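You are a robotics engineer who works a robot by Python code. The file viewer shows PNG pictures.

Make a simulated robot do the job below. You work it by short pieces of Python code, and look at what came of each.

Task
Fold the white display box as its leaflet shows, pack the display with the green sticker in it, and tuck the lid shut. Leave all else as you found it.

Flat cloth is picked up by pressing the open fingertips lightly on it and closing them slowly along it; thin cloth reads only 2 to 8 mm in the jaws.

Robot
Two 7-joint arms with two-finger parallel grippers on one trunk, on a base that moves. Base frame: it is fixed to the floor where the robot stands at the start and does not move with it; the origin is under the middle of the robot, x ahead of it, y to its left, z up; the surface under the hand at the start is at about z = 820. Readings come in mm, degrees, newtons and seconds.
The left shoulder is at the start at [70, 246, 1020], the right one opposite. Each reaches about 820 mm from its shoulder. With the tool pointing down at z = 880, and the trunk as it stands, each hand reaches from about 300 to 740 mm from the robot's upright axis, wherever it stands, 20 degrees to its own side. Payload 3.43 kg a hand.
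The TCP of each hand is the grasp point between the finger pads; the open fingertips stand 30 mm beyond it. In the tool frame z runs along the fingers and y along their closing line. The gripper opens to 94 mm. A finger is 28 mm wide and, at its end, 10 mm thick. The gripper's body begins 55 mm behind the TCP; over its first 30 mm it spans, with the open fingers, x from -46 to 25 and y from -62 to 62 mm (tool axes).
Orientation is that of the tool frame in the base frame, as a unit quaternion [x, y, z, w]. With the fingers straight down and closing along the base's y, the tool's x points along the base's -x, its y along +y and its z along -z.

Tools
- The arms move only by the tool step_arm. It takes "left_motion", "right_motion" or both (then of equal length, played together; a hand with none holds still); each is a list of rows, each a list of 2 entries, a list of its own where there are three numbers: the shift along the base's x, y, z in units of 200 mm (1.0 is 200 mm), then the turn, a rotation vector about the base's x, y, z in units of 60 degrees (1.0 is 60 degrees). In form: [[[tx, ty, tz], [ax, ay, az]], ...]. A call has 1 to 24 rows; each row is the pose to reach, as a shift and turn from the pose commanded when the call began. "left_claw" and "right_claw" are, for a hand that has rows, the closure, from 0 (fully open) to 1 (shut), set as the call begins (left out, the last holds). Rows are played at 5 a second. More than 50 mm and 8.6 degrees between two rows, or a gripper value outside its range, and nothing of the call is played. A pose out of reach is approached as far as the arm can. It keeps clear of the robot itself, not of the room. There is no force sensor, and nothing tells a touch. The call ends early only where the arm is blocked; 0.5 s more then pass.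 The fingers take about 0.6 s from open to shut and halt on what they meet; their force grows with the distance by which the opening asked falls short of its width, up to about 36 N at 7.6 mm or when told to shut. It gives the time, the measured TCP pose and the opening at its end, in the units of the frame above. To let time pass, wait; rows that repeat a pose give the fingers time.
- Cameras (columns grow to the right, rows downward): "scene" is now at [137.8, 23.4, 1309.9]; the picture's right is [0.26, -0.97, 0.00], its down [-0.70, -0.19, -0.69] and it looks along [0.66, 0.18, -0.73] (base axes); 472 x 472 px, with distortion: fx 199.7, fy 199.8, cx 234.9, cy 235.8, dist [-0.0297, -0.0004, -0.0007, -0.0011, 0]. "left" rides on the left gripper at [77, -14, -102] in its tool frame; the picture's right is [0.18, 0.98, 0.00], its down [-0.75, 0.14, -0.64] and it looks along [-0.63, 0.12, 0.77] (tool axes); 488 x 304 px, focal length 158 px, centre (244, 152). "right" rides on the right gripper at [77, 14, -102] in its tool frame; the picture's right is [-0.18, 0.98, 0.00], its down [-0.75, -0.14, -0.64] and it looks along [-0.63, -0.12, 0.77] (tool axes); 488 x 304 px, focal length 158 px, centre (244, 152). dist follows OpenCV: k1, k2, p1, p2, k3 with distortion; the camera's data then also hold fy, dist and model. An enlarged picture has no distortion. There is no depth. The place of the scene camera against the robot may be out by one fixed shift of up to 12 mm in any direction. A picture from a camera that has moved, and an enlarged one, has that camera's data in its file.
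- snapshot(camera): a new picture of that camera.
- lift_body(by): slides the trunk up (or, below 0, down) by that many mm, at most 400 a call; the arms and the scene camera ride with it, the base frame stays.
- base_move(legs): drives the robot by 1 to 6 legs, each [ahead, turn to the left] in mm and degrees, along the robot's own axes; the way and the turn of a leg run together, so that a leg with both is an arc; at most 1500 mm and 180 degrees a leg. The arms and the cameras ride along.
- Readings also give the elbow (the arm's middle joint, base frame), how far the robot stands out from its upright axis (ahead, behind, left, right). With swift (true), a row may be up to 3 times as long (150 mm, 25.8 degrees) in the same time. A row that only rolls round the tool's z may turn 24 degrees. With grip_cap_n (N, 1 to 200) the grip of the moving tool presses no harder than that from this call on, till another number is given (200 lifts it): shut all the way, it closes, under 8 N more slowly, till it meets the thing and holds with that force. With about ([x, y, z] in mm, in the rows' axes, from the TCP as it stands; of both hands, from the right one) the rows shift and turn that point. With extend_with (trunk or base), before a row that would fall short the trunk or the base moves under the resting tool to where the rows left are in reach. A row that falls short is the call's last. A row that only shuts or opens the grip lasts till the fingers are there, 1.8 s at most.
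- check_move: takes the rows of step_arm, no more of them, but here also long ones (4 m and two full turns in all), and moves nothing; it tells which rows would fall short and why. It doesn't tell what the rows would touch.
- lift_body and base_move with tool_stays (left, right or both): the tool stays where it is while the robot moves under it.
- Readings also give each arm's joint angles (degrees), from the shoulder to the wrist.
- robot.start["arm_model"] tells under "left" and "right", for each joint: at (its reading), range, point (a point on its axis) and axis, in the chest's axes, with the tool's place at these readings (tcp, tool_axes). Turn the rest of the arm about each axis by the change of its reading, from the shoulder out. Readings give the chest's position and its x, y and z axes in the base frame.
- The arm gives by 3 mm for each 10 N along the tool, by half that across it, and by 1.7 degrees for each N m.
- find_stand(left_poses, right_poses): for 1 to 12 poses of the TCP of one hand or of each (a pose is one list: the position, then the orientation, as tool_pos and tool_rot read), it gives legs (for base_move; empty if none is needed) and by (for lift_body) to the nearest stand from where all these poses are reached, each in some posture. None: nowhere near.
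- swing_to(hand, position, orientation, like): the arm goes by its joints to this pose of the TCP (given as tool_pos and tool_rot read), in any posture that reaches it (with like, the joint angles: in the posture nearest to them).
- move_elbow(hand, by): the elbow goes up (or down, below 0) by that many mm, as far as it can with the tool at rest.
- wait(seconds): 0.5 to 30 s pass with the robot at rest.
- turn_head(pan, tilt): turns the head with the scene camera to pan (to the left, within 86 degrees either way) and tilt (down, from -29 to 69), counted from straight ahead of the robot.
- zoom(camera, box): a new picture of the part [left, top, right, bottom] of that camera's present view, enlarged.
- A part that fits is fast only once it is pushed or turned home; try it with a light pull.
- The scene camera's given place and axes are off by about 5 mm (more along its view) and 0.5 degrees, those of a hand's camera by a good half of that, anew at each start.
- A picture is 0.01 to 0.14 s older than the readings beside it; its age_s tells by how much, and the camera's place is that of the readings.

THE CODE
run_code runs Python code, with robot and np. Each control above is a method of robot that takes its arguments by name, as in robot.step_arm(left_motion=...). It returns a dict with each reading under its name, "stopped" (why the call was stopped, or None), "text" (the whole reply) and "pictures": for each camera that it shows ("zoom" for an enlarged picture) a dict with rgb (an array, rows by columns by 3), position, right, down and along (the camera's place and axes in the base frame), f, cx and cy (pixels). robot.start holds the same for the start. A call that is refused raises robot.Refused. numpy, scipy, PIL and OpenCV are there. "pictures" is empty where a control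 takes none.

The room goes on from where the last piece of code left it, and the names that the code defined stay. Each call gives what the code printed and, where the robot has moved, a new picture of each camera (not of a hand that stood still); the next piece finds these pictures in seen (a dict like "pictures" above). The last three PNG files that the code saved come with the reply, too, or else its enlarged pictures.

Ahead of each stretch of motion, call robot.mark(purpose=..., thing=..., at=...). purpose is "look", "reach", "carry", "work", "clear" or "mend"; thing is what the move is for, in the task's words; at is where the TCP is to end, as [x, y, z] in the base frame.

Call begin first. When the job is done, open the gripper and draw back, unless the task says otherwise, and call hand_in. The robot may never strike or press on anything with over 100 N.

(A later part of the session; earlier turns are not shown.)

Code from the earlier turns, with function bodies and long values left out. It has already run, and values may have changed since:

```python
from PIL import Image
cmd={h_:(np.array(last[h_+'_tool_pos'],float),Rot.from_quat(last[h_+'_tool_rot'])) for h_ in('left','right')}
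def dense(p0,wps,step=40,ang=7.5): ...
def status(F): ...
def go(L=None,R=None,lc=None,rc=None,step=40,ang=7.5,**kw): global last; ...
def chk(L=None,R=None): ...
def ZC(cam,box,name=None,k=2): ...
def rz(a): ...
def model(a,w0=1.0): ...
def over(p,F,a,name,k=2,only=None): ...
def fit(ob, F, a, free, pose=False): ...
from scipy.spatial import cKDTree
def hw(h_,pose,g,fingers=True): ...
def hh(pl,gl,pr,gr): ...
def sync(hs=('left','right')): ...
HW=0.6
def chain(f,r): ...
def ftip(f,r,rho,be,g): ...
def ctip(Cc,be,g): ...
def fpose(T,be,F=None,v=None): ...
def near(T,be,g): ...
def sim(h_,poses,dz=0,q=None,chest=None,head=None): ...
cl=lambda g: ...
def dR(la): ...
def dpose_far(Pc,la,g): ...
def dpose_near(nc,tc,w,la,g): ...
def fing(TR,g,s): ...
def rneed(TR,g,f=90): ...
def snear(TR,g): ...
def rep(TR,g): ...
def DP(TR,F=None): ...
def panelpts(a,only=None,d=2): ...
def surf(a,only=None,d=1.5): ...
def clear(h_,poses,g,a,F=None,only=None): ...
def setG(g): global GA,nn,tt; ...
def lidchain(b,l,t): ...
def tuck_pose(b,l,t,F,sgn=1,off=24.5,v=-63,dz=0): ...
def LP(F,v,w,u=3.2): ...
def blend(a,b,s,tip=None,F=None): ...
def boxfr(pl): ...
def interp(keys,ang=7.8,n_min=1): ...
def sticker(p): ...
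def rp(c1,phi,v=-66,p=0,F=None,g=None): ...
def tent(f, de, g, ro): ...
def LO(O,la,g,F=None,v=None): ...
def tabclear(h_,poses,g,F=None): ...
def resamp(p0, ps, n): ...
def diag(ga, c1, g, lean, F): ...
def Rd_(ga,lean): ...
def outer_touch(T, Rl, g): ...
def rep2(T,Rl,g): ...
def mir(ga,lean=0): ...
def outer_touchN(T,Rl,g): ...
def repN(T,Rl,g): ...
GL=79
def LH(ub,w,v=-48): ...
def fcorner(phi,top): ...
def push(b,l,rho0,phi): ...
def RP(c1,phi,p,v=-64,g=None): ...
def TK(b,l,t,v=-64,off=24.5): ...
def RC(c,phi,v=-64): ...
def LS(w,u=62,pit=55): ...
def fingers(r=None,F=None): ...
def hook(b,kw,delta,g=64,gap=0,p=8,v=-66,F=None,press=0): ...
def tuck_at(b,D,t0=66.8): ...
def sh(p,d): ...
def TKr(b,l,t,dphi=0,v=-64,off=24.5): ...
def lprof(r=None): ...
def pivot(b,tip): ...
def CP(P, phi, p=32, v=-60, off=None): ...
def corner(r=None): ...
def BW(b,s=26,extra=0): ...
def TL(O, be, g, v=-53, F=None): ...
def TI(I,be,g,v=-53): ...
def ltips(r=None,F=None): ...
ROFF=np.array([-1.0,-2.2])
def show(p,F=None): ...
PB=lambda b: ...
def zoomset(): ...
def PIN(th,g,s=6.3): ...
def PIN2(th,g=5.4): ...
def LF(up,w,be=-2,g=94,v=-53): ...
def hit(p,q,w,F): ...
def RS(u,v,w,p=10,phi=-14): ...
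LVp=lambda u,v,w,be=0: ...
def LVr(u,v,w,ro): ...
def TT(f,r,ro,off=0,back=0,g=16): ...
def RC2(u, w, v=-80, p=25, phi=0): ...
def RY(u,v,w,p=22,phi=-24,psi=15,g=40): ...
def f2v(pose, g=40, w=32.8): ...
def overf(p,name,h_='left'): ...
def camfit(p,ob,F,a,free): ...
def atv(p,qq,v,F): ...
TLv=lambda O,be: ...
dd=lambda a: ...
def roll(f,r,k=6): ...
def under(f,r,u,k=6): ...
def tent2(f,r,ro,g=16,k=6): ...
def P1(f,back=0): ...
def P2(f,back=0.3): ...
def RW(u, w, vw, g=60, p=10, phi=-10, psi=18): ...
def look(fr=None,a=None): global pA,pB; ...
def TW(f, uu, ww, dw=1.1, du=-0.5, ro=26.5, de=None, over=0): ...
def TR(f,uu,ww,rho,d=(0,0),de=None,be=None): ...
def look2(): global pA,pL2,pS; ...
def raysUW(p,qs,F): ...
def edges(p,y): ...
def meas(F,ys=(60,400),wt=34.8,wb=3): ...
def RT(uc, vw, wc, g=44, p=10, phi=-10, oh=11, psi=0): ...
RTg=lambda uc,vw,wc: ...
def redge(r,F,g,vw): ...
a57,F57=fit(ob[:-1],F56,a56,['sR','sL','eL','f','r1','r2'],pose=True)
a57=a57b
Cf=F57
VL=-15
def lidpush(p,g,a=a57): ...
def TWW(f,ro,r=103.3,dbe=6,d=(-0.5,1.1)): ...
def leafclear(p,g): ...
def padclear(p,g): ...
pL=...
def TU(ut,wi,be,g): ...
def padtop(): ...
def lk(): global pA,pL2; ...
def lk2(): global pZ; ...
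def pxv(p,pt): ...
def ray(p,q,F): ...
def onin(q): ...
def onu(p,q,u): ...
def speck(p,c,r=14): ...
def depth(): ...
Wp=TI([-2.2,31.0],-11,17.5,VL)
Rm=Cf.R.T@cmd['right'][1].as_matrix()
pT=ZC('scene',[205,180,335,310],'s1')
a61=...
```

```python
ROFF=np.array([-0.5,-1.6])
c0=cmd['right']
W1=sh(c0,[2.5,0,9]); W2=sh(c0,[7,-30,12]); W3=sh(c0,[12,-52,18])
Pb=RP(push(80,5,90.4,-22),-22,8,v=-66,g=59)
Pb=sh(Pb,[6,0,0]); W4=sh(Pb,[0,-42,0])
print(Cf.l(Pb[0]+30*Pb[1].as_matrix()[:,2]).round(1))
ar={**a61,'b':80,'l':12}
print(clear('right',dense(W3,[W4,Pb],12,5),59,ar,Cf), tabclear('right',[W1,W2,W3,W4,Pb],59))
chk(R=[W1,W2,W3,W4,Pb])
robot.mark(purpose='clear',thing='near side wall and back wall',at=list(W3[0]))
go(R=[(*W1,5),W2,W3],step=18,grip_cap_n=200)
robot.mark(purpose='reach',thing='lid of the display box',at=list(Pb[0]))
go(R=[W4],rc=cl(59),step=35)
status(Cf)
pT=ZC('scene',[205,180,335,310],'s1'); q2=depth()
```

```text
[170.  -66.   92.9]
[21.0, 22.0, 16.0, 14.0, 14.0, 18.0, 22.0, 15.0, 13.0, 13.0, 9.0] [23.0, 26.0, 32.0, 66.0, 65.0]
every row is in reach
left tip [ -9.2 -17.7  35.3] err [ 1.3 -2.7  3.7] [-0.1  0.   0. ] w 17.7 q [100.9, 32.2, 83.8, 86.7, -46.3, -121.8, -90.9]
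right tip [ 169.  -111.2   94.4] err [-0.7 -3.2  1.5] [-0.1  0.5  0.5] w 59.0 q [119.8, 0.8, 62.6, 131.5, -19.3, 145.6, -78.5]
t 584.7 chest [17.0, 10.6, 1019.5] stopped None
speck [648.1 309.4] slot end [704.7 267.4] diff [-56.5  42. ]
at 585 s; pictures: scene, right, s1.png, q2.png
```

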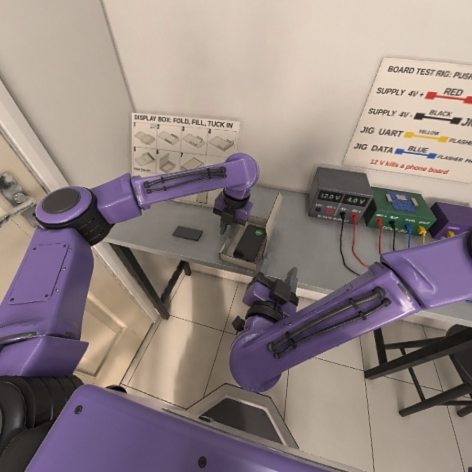

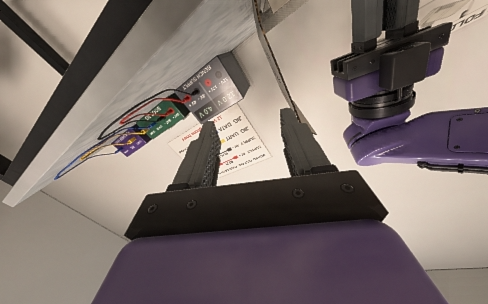

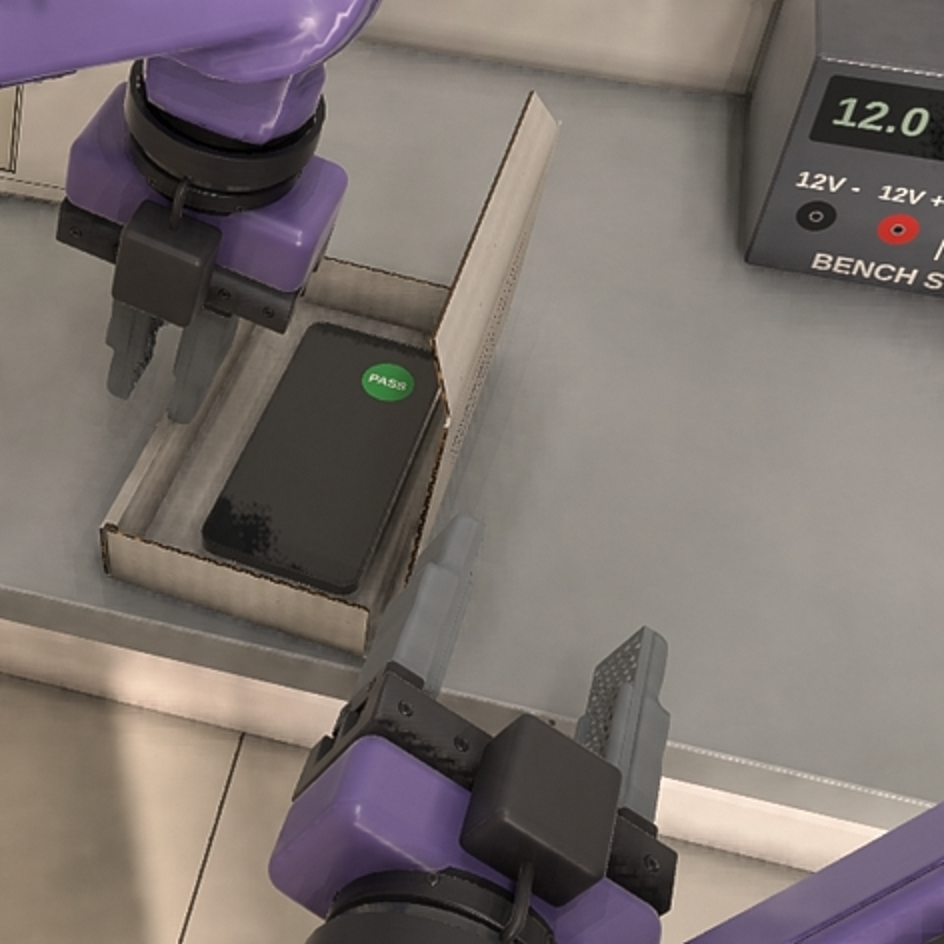

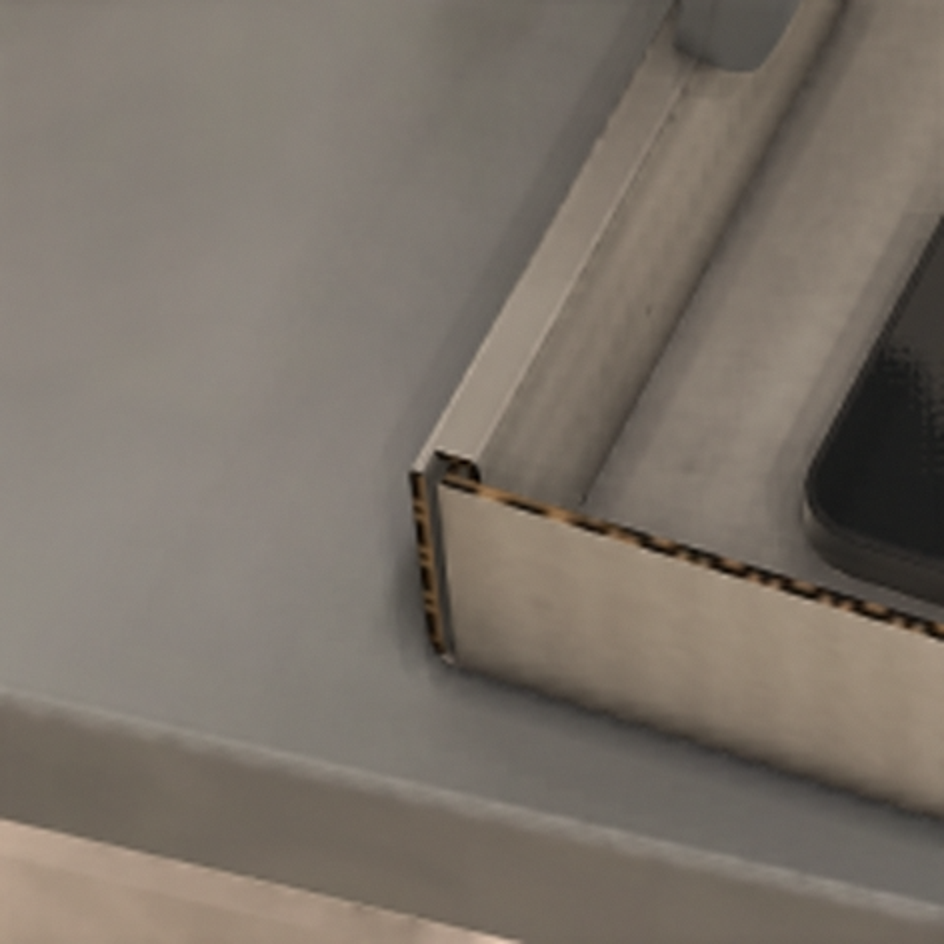

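```python
pC=ZC('scene',[240,190,310,290],'s2'); pR=ZC('right',[200,0,360,150],'s3')
over(pT,F57,{**a61,'b':74,'l':10},'o1')
```

```text
at 585 s; pictures: s2.png, s3.png, o1.png
```

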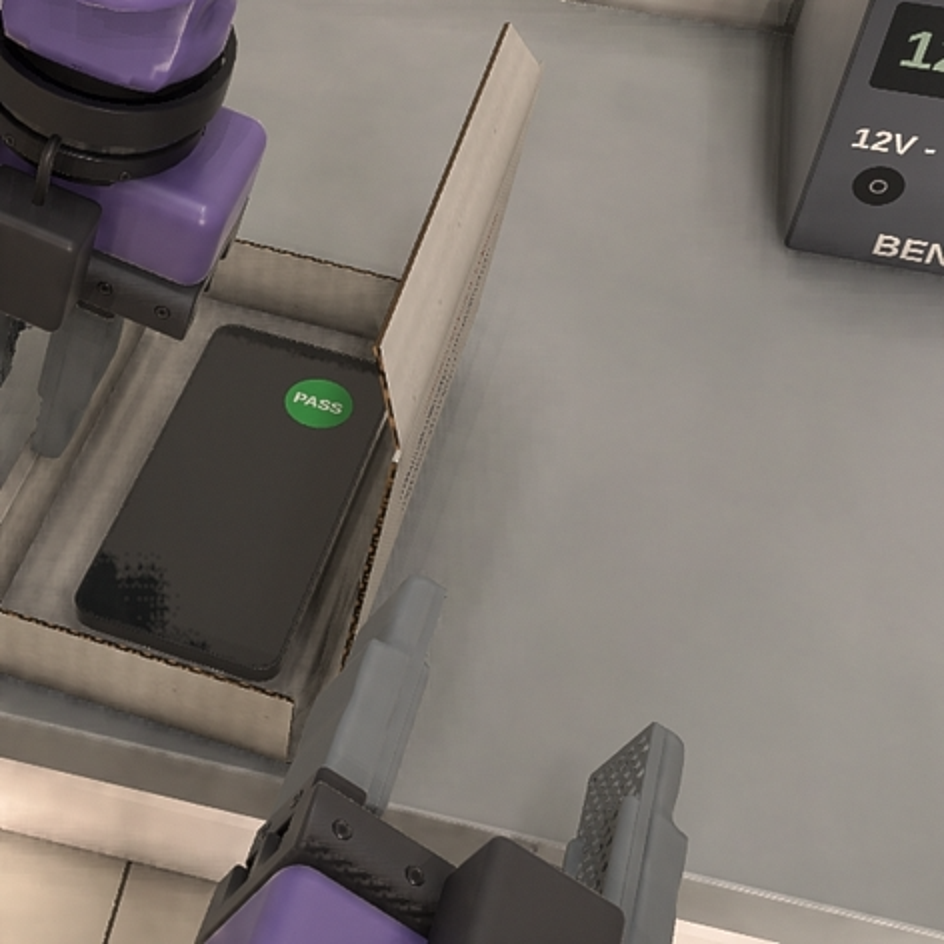

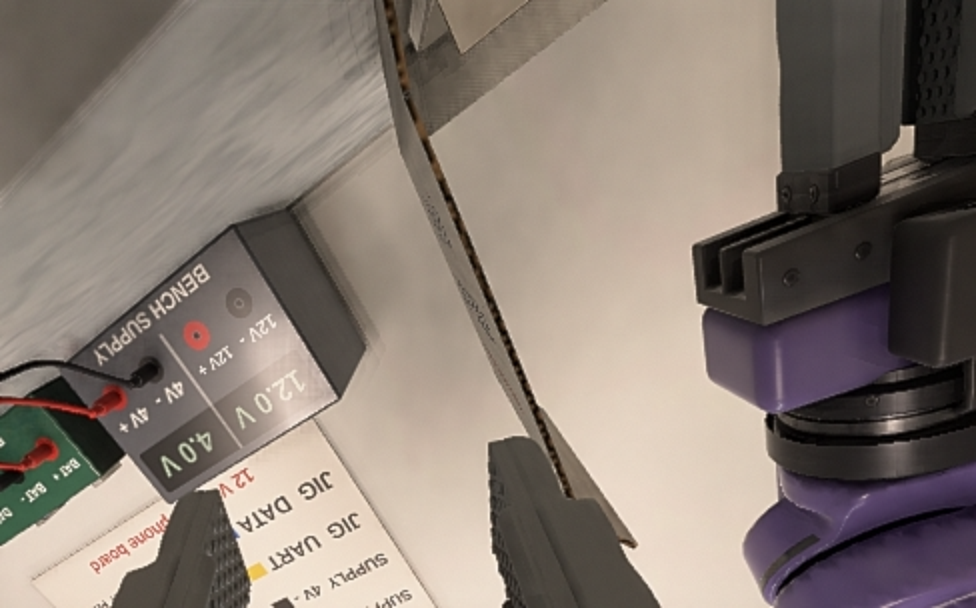

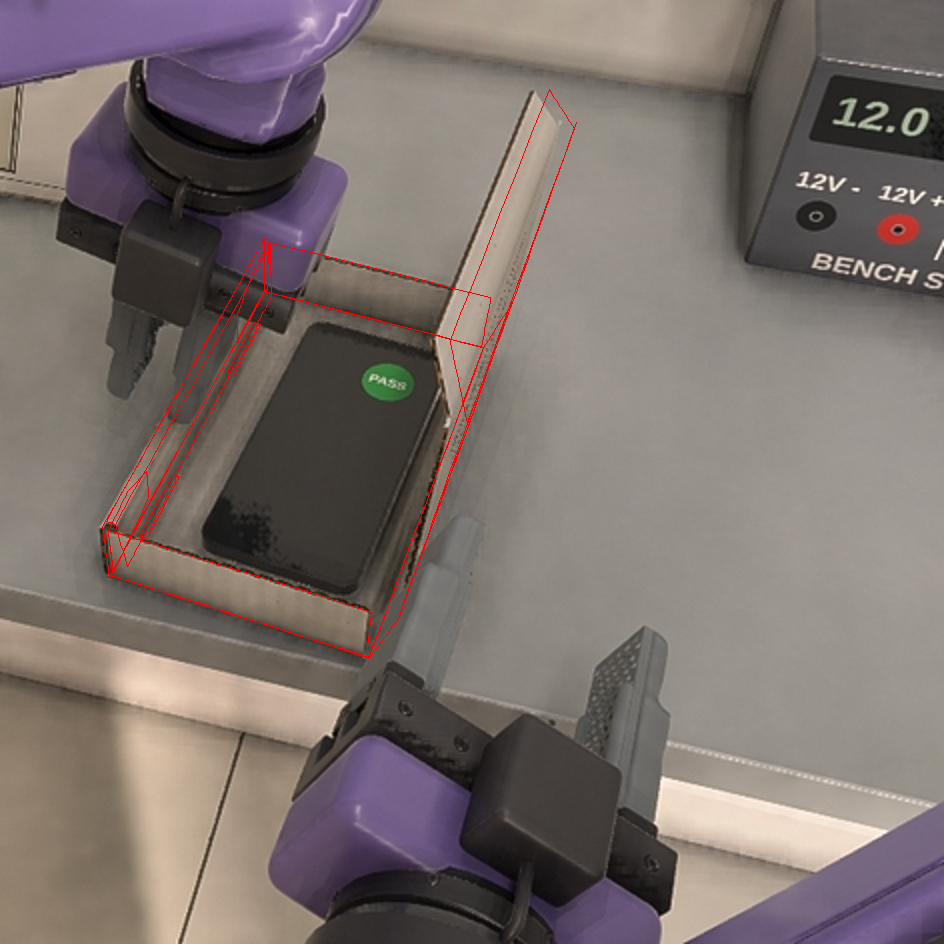

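```python
a62,F62=fit([(pC,'tuck',1,(377,349)),(pC,'tuck',2,(508,24)),(pC,'lid',1,(395,461)),(pC,'lid',2,(541,65)),(pC,'sideR',2,(293,700)),(q2,'sideR',1,(442,483)),(q2,'front',0,(438,655)),(q2,'front',1,(417,473))],F57,{**a61,'b':74},['l','t'],pose=False)
Pb=sh(cmd['right'],[2,42,0])
print(clear('right',[Pb],59,a62,Cf))
cL=cmd['left']; L1=sh(cL,[0,0,10]); L2=LH(-25,38,-58)
print([hh(p,17.5,Pb,59) for p in (L1,L2)], [padclear(p,79) for p in (L2,)])
robot.mark(purpose='reach',thing='lid of the display box',at=list(Pb[0]))
go(L=[(*L1,5),L2],R=[(*Pb,10)],step=25)
status(Cf)
pT=ZC('scene',[205,180,335,310],'s1'); q2=depth(); pB=ZC('scene',[232,200,270,238],'b')
```

```text
{'l': 13.1, 't': 32.2} res mm [-0.7, -1.7, -0.1, -2.3, 0.3, 0.2, 2.1, -2.2, 1.4, 1.1, 0.1, -0.2, 1.1, 0.9, 0.6, -0.5]
[2.0]
[np.float64(79.0), np.float64(147.0)] [30.0]
left tip [-71.9 -56.1  36.7] err [ 1.1 -0.3 -1.3] [ 0.4  0.2 -0. ] w 17.8 q [97.9, 52.1, 89.4, 99.6, -45.9, -116.2, -99.9]
right tip [169.9 -70.1  93.3] err [-1.9 -4.1  0.4] [-0.1  0.3  0.2] w 59.0 q [115.6, 6.9, 61.2, 127.8, -21.6, 137.7, -79.3]
t 587.2 chest [17.7, 11.4, 1021.2] stopped None
speck [649.2 294.2] slot end [706.2 270.2] diff [-57.1  24. ]
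at 587 s; pictures: scene, right, left, s1.png, q2.png, b.png
```

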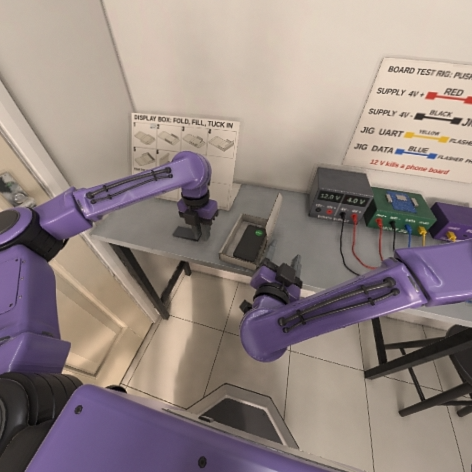

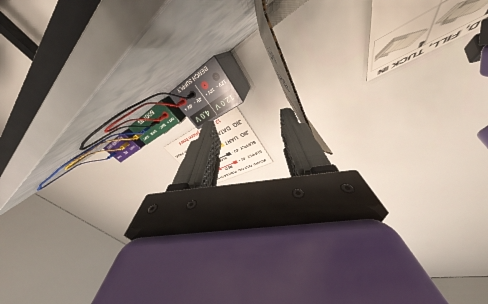

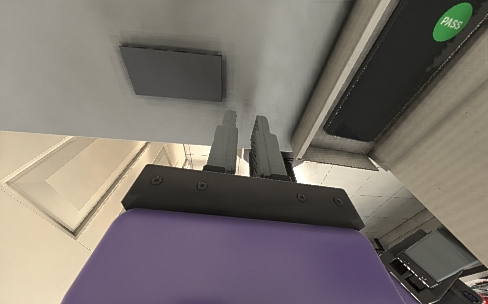

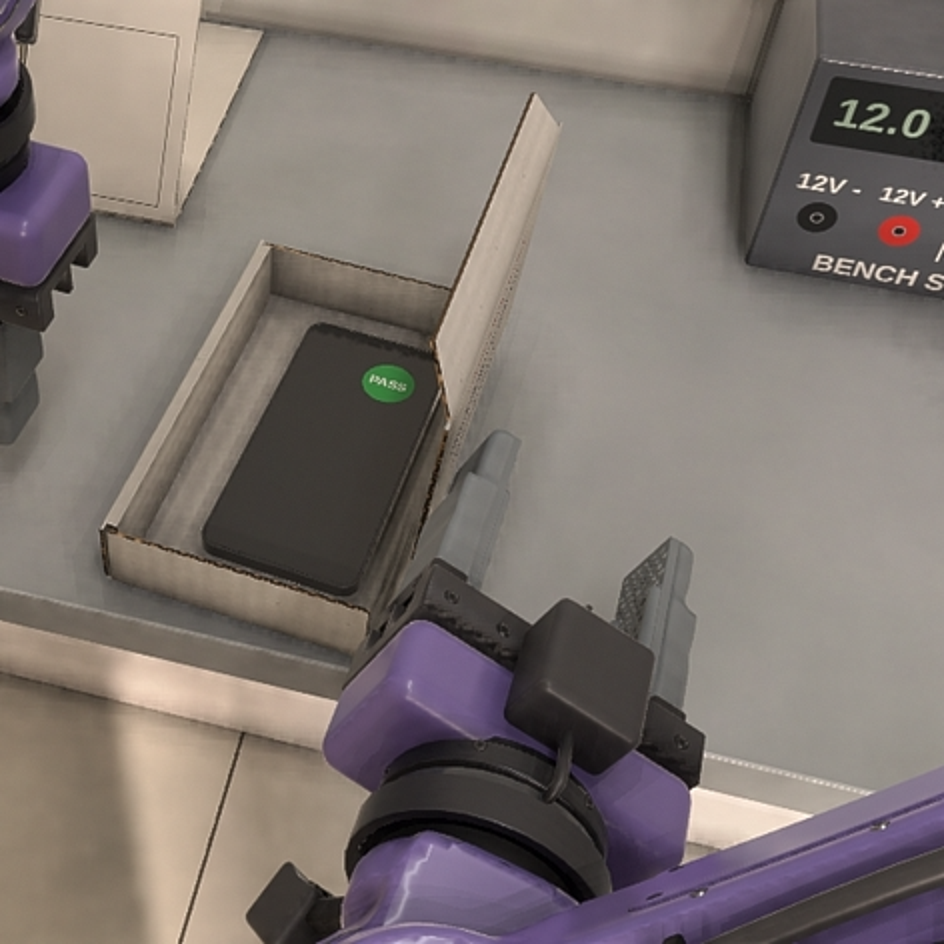

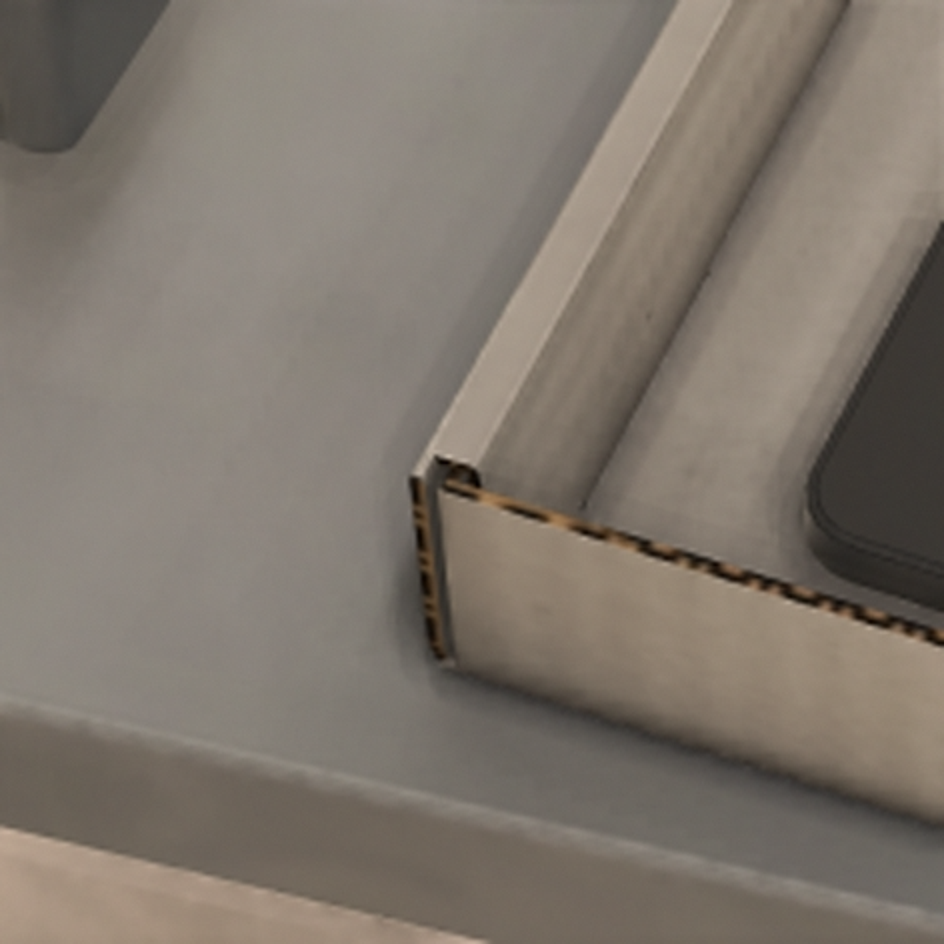

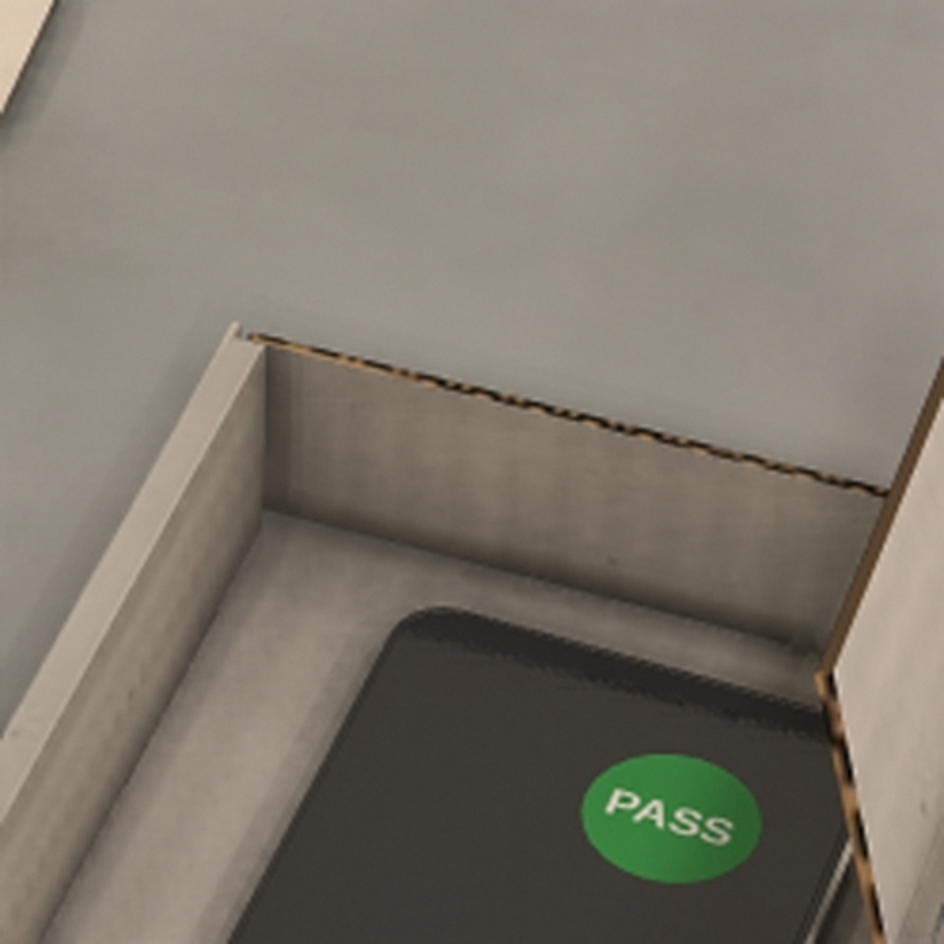

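```python
a63,F63=fit([(q2,'sideR',1,(444,487)),(q2,'front',0,(438,659)),(q2,'front',1,(417,478)),(q2,'inner',0,(474,468)),(pB,'sideL',1,(253,337)),(pB,'front',2,(236,324)),(pB,'inner',11,(262,345)),(pT,'sideR',2,(368,610))],F57,a62,['f','sR','sL'],pose=True)
print(F57.l(F63.o).round(1),F63.th)
sts=[(75,14),(83,22),(92,31),(92,42),(92,52),(92,61),(92,68)]
way=[RP(push(b,l,90.4,-22),-22,8,v=-64,g=59) for b,l in sts]+[hook(92,58,9,g=59,v=-63,gap=1.0)[0]]
for (b,l),p_ in zip(sts+[(92,74.7)],way):
    P=Cf.l(hw('right',p_,59)); tip=Cf.l(p_[0]+30*p_[1].as_matrix()[:,2])
    Ps=P[(P[:,0]>tip[0]+5)]; Pm=P[(P[:,0]<tip[0]-5)]
    tr=cKDTree(surf({**a63,'b':b,'l':l},['back','lid','side']))
    print(b,l,tip.round(1),'rear finger',tr.query(Ps)[0].min().round(1),'front finger',tr.query(Pm)[0].min().round(1),'table',tabclear('right',[p_],59),'left',hh(cmd['left'],79,p_,59))
chk(R=way)
```

```text
{'f': 89.8, 'sR': 89.6, 'sL': 90.9, 'du': -1.0, 'dv': 0.0, 'dth': -0.0} res mm [-0.7, -0.8, 0.1, 1.0, 0.3, -0.2, -0.7, -0.1, -0.6, -0.3, 0.8, -0.4, -0.1, -0.3, 0.8, 0.7]
[-1.  0.  0.] -82.4056152591289
75 14 [162.3 -64.   92.6] rear finger 63.7 front finger 0.5 table [65.0] left 135.0
83 22 [140.1 -64.   91.5] rear finger 54.0 front finger 0.6 table [64.0] left 113.0
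92 31 [116.5 -64.   83.8] rear finger 38.1 front finger 0.1 table [56.0] left 90.0
92 42 [106.8 -64.   76.2] rear finger 26.5 front finger 0.3 table [49.0] left 81.0
92 52 [ 99.4 -64.   67.9] rear finger 15.4 front finger 0.3 table [40.0] left 74.0
92 61 [ 94.1 -64.   59.4] rear finger 6.2 front finger 0.2 table [32.0] left 68.0
92 68 [ 90.9 -64.   52.3] rear finger 2.5 front finger 0.3 table [25.0] left 65.0
92 74.7 [ 89.7 -63.   46.6] rear finger 1.0 front finger 0.4 table [19.0] left 65.0
every row is in reach
at 587 s; pictures: scene
```

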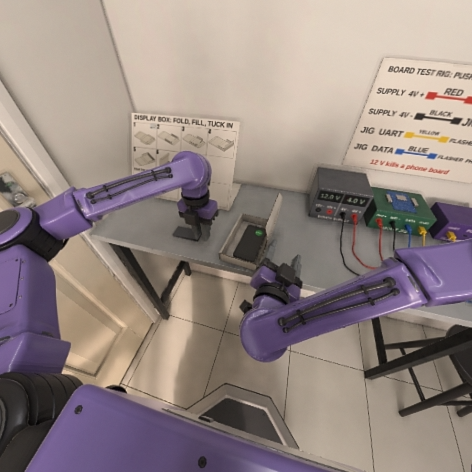

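```python
robot.mark(purpose='work',thing='lid of the display box',at=list(way[5][0]))
go(R=way[:6],L=[cmd['left']],lc=cl(79),step=9)
status(Cf)
pT=ZC('scene',[190,185,320,315],'s1'); pR=ZC('right',[190,20,430,180],'s2')
```

```text
left tip [-71.9 -55.9  36.6] err [ 1.1 -0.1 -1.4] [ 0.4  0.2 -0. ] w 78.9 q [98.0, 52.0, 89.4, 99.6, -45.7, -116.3, -99.9]
right tip [ 94.4 -67.6  62. ] err [ 0.5 -3.6  2.6] [-0.   0.5  0.4] w 59.0 q [108.4, -7.1, 62.2, 110.9, -20.7, 136.7, -80.0]
t 590.4 chest [17.6, 8.9, 1018.8] stopped None
at 590 s; pictures: scene, right, left, s1.png, s2.png
```

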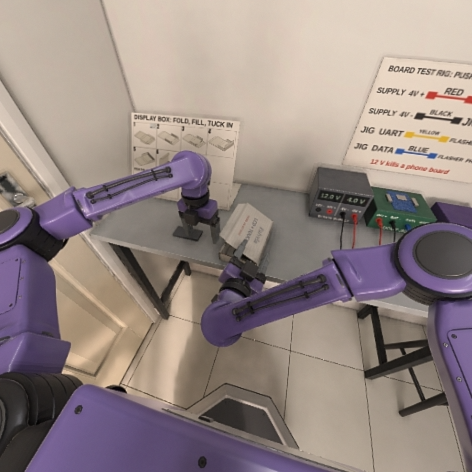

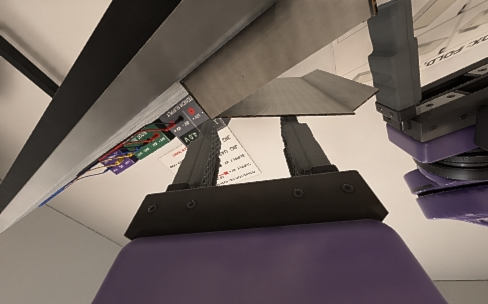

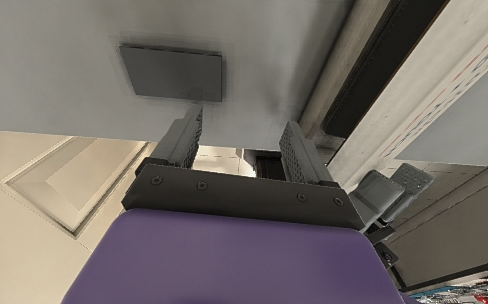

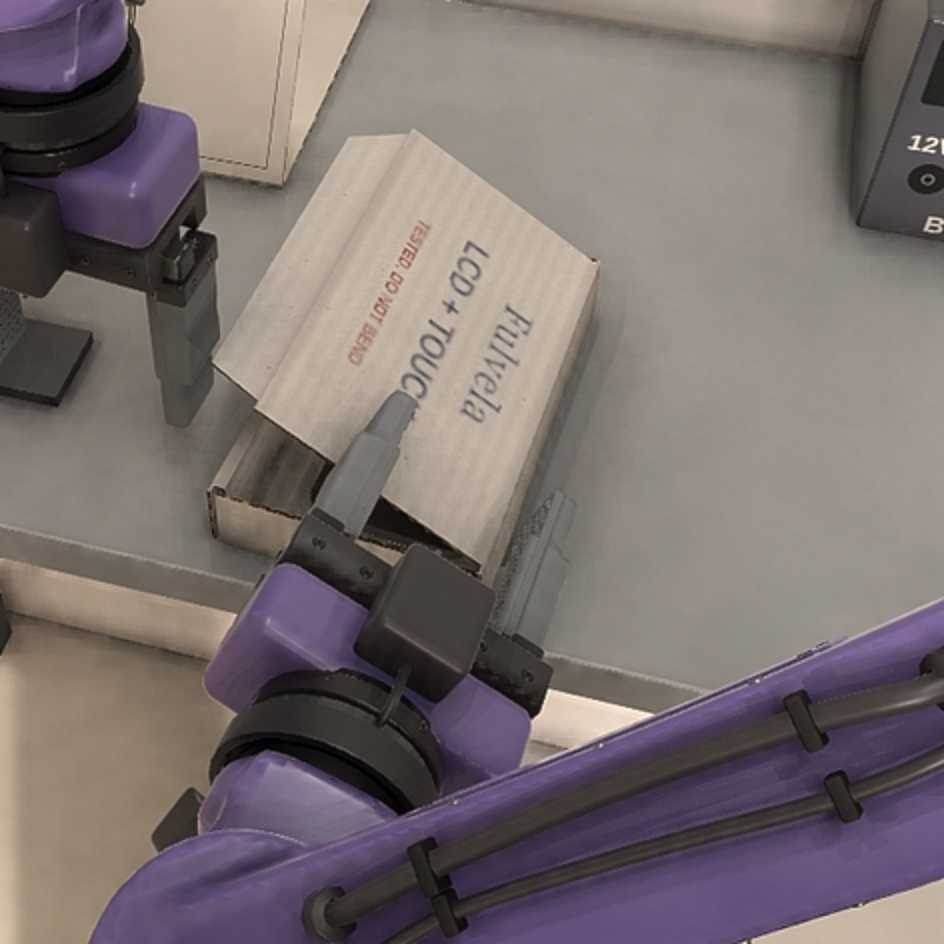

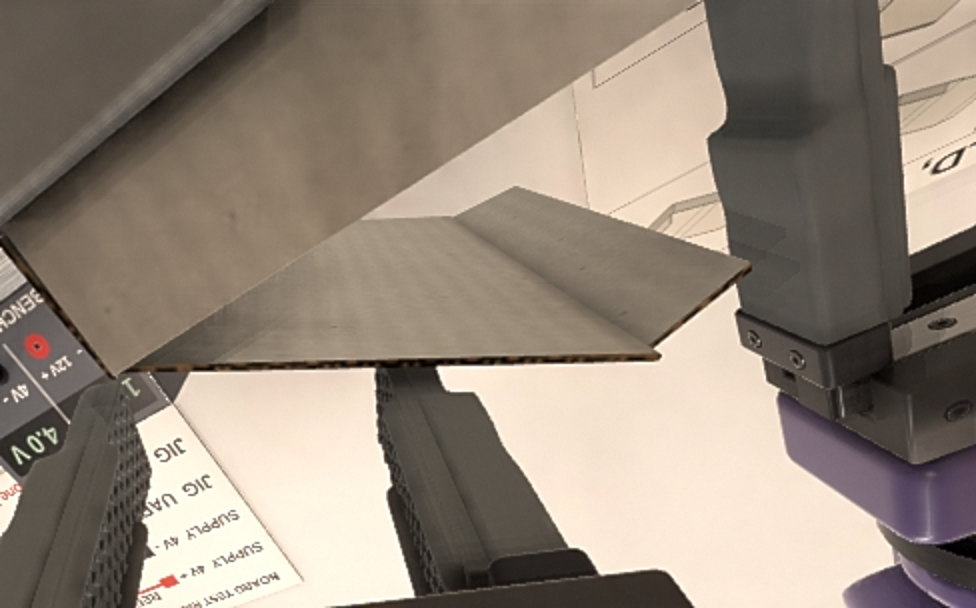

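```python
a64,F64=fit([(pT,'tuck',1,(215,361)),(pT,'tuck',2,(349,137)),(pT,'lid',1,(255,408)),(pT,'lid',2,(414,129)),(pT,'lid',0,(480,567)),(pT,'back',2,(600,260)),(pT,'front',1,(210,492)),(pT,'front',0,(214,537))],F57,{**a63,'b':92,'l':61},['b','l','t'],pose=True)
M=model(a64,HW); print(M['lid'][[0,1]].round(1),M['tuck'][1].round(1))
print([atv(pR,q,v,F57) for q,v in (((122,372),-90.5),((659,356),-90.5),((750,267),-74.5))])
```

```text
{'b': 89.7, 'l': 60.3, 't': 33.1, 'du': -1.5, 'dv': 0.4, 'dth': -0.2} res mm [-2.0, 0.6, 0.0, -0.3, -0.2, -0.1, 0.4, -1.3, 1.2, 0.0, 0.7, -0.3, -0.3, -0.8, 0.1, 1.3]
[[111.7 -90.5  33.6]
 [ 19.8 -90.5  86.5]] [ -5.6 -74.5  85.1]
[array([108. , -90.5,  35. ]), array([ 17.1, -90.5,  85.8]), array([ -6.9, -74.5,  85.7])]
at 590 s; pictures: none, as the robot has not moved
```

```python
ROFF=np.array([-0.7,-2.2])
W=[RP(push(92,68,90.4,-22),-22,8,v=-63,g=59),hook(92,57,9,g=59,v=-62,gap=0.8)[0]]
robot.mark(purpose='work',thing='lid of the display box',at=list(W[-1][0]))
go(R=W,step=5)
status(Cf)
def lk3():
    global pT,pR,pL
    pT=ZC('scene',[195,200,295,300],'s1'); pR=ZC('right',[200,20,420,160],'s2'); pL=ZC('left',[240,40,400,180],'s3')
lk3()
```

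```text
left tip [-72.  -56.   36.6] err [ 1.  -0.2 -1.4] [ 0.4  0.2 -0. ] w 78.9 q [98.0, 52.0, 89.4, 99.6, -45.7, -116.3, -99.9]
right tip [ 89.4 -65.2  48.6] err [ 0.4 -3.2  2.7] [0.2 0.3 0.1] w 59.0 q [106.6, -8.8, 60.8, 108.4, -21.1, 136.0, -79.1]
t 591.7 chest [17.5, 8.8, 1018.8] stopped None
at 592 s; pictures: scene, right, s1.png, s2.png, s3.png
```

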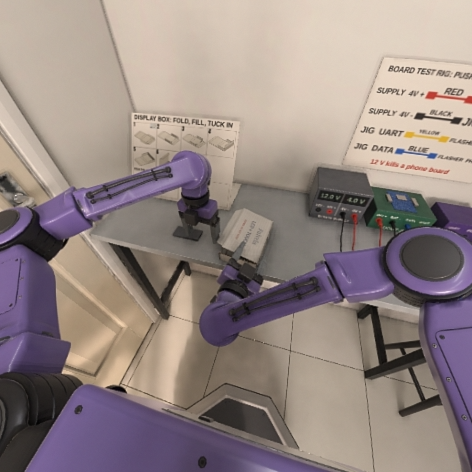

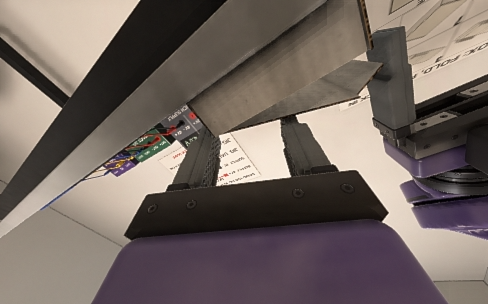

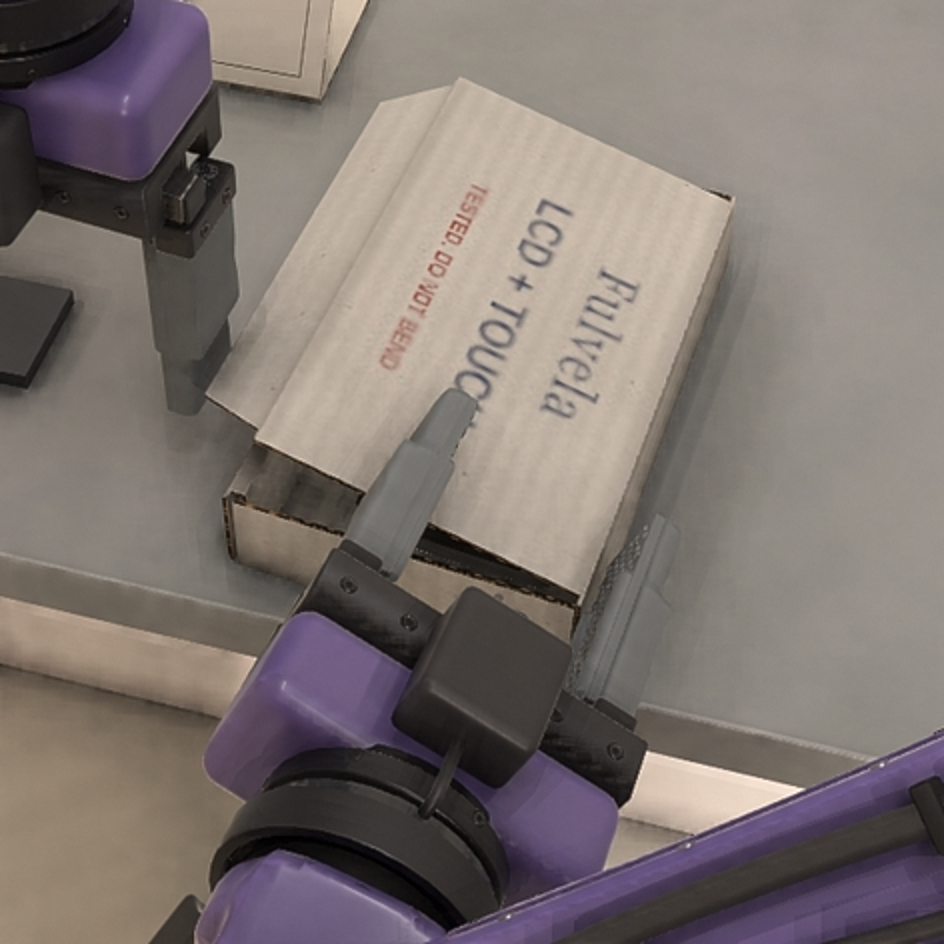

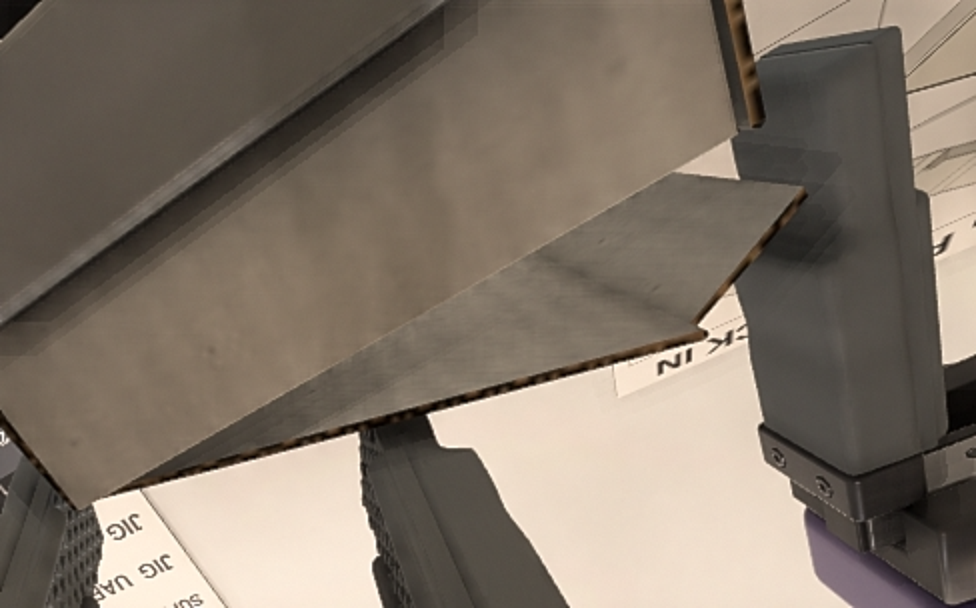

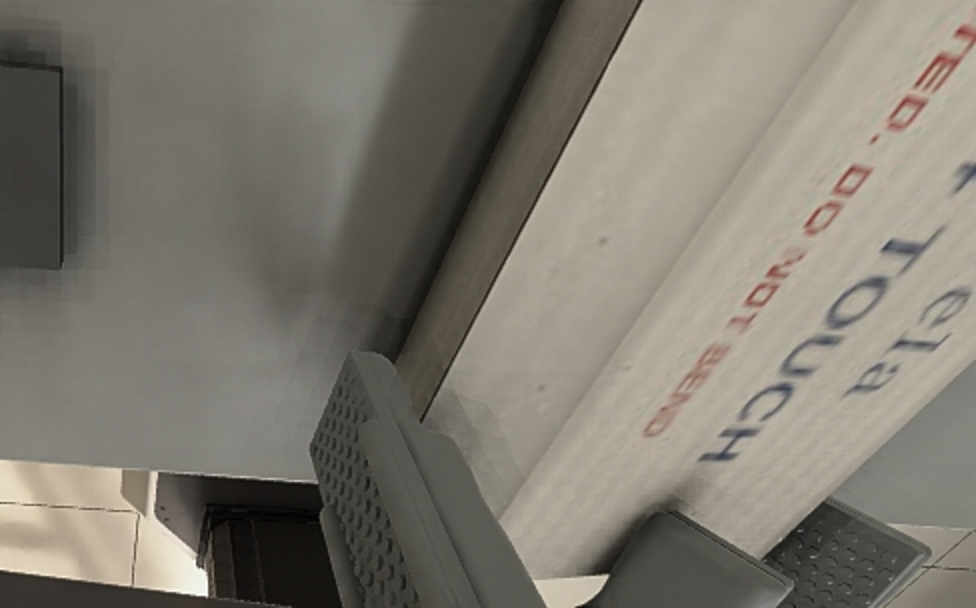

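```python
a65,F65=fit([(pT,'tuck',1,(206,396)),(pT,'tuck',2,(381,102)),(pT,'lid',1,(256,442)),(pT,'lid',2,(460,79)),(pT,'lid',0,(579,600)),(pT,'back',2,(732,198)),(pT,'front',1,(227,497)),(pT,'front',0,(233,558))],F57,{**a64,'l':74},['b','l','t'],pose=True)
M=model(a65,HW); print(M['lid'][[0,1]].round(1),M['tuck'][1].round(1))
print([atv(pR,q,v,F57) for q,v in (((704,332),-90.5),((805,190),-74.5),((758,124),-94.5),((737,131),-94.2),((80,507),-94.2))])
for uf in (-15,-12,-8,-4,0,4,8,10):
    t,D,K=pivot(91,(uf,52)); print(uf,round(t,1),round(D,1),K.round(1))
```

```text
{'b': 90.4, 'l': 75.5, 't': 30.6, 'du': -1.3, 'dv': 0.3, 'dth': -0.2} res mm [-1.2, 0.1, -0.4, 0.5, -0.9, -0.3, 0.2, -0.8, 0.9, -0.8, 1.8, -0.9, -0.3, 0.1, -0.1, 1.4]
[[111.2 -90.5  33.6]
 [  8.4 -90.5  59.4]] [-16.  -74.5  52.1]
[array([  6.7, -90.5,  59.6]), array([-16.8, -74.5,  53.2]), array([ -2.8, -94.5,  34.1]), array([ -0.6, -94.2,  33.6]), array([107.5, -94.2,  33.8])]
-15 37.1 164.7 [ 8.7 61.5]
-12 48.8 162.6 [ 9.8 65.3]
-8 61.3 160.5 [11. 69.]
-4 72.1 158.9 [12.1 71.8]
0 82.0 157.6 [12.9 74. ]
4 91.2 156.6 [13.6 75.6]
8 100.2 156.0 [14.1 76.8]
10 104.6 155.7 [14.3 77.1]
at 592 s; pictures: none, as the robot has not moved
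```

```python
def stroke(ufs,b=91.5,wt=52,dk=-2.0,gap=0.4):
    Ls=[];Rs=[]
    for uf in ufs:
        t,D,K=pivot(b,(uf+1.0,wt)); kw=max(K[1]+dk,57) if uf>-17 else 57
        Ls.append(LH(uf,38,-58)); Rs.append(hook(92,kw,9,g=59,v=-62,gap=gap)[0])
    return Ls,Rs
Ls,Rs=stroke([-21,-18,-16,-14,-12,-10,-8,-6,-4,-2])
print([hh(a,79,b,59) for a,b in zip(Ls,Rs)])
robot.mark(purpose='work',thing='tuck flap of the lid',at=list(Ls[-1][0]))
go(L=Ls,R=Rs,step=8)
status(Cf); lk3()
```

```text
[np.float64(60.0), np.float64(57.0), np.float64(56.0), np.float64(54.0), np.float64(53.0), np.float64(51.0), np.float64(50.0), np.float64(48.0), np.float64(47.0), np.float64(45.0)]
left tip [-49.3 -57.1  36.6] err [ 0.7 -1.1 -1.4] [-0.1  0.2 -0. ] w 78.3 q [97.7, 49.1, 89.6, 99.5, -45.3, -116.5, -96.7]
right tip [ 91.8 -64.8  51.8] err [-0.7 -2.8  3.4] [0.1 0.3 0.1] w 59.1 q [105.6, -7.4, 61.7, 109.2, -23.5, 137.5, -73.2]
t 594.2 chest [17.2, 8.7, 1018.8] stopped None
at 594 s; pictures: scene, right, left, s1.png, s2.png, s3.png
```

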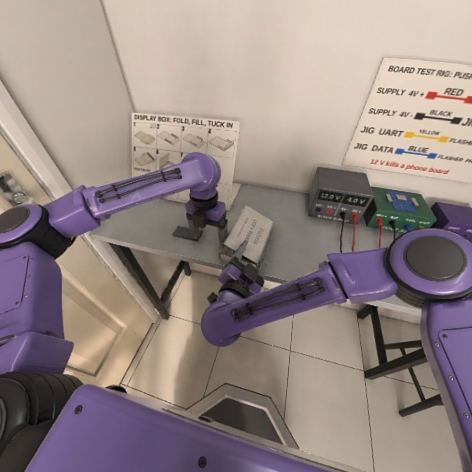

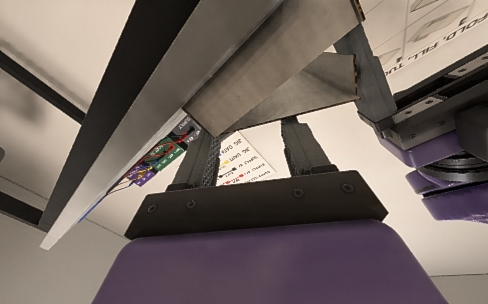

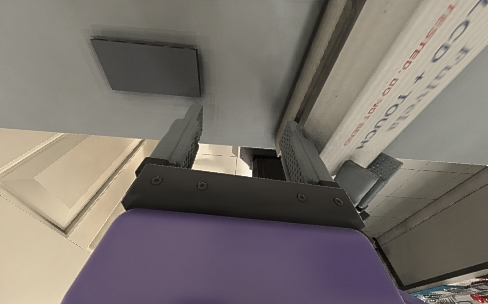

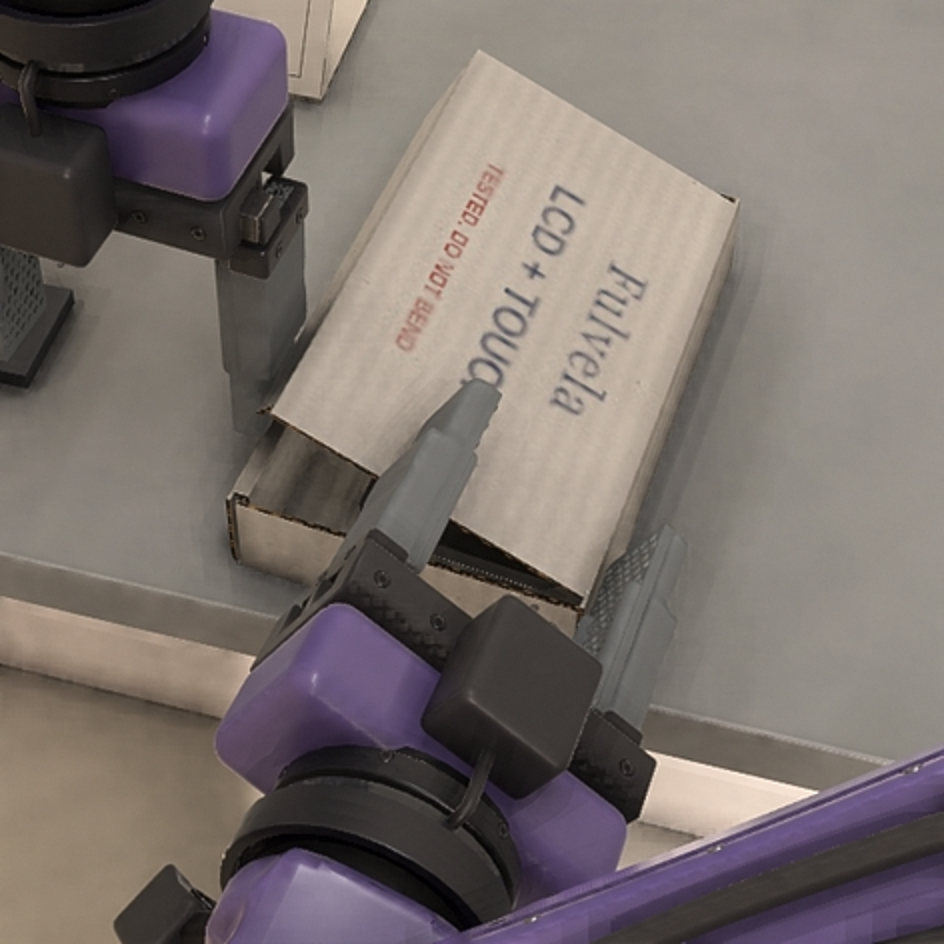

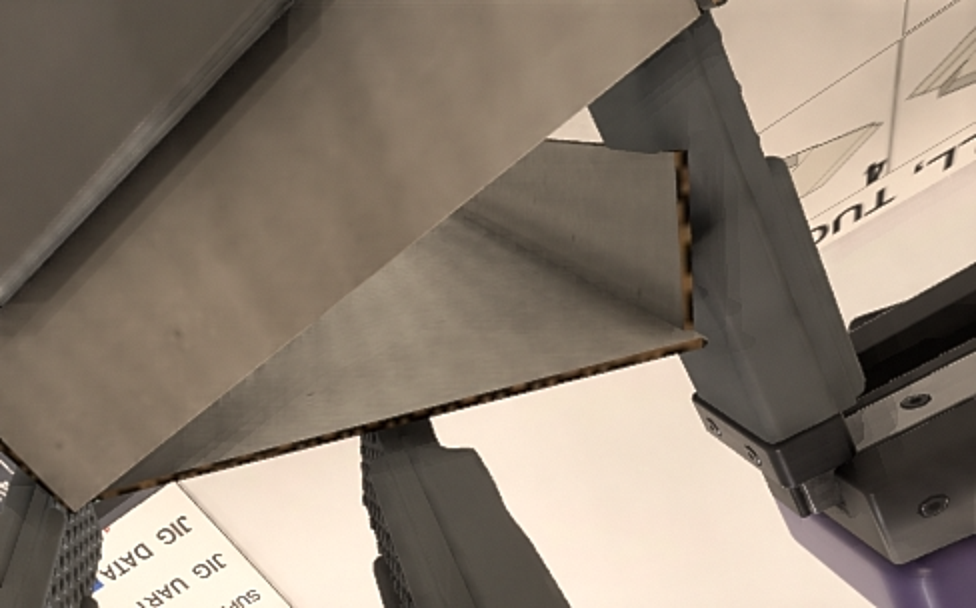

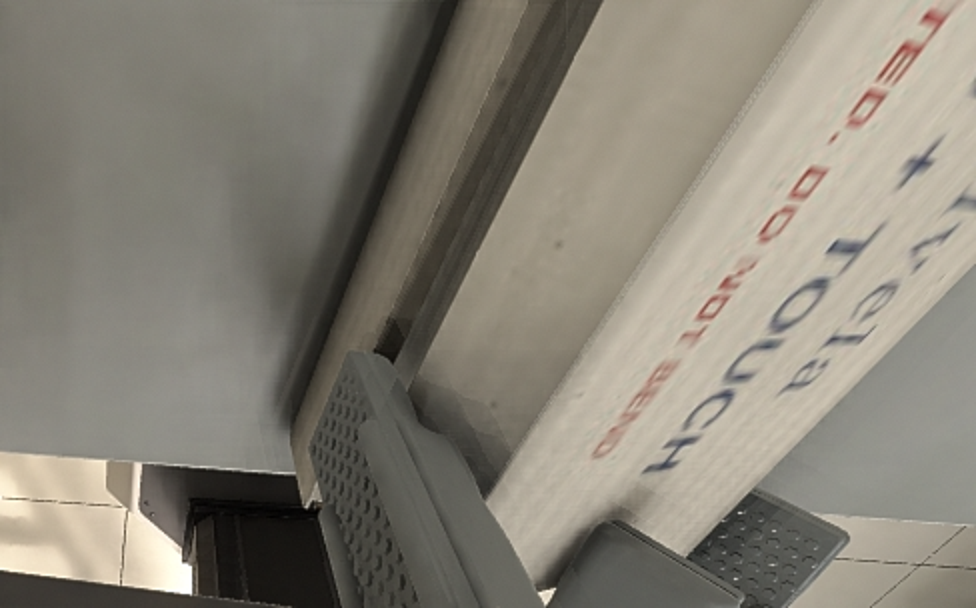

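```python
a66,F66=fit([(pT,'tuck',1,(257,413)),(pT,'lid',1,(273,414)),(pT,'lid',2,(478,51)),(pT,'lid',0,(583,602)),(pT,'back',2,(738,200)),(pT,'front',1,(229,498)),(pT,'front',0,(235,559))],F57,{**a65,'l':68,'t':72},['b','l','t'],pose=True)
M=model(a66,HW); print(M['lid'][[0,1]].round(1),M['tuck'][1].round(1))
def rfit(K,T,H0,S=None):
    Kk=atv(pR,K,-90.5,F57); Tt=atv(pR,T,-74.5,F57); Hh=atv(pR,H0,-90.5,F57)
    D=np.degrees(np.arctan2(Kk[2]-Hh[2],Kk[0]-Hh[0]))%360; Dt=np.degrees(np.arctan2(Tt[2]-Kk[2],Tt[0]-Kk[0]))%360
    print('H',Hh,'K',Kk,'T',Tt,'D',round(D,1),'t',round(Dt-D,1),'len',np.linalg.norm((Tt-Kk)[[0,2]]).round(1))
rfit((705,342),(683,152),(96,498))
```

```text
{'b': 90.0, 'l': 67.7, 't': 83.6, 'du': -0.1, 'dv': 0.1, 'dth': -0.4} res mm [-0.3, 0.4, -1.3, 0.0, 0.3, -0.8, 0.6, -0.7, 1.1, -0.9, -0.3, 0.0, -0.2, 1.4]
[[111.5 -90.5  33.6]
 [ 13.4 -90.5  73.8]] [  1.2 -74.5  51.4]
H [106.4 -90.5  35.5] K [ 13.1 -90.5  74.5] T [  1.1 -74.5  53.4] D 157.3 t 83.1 len 24.3
at 594 s; pictures: none, as the robot has not moved
```

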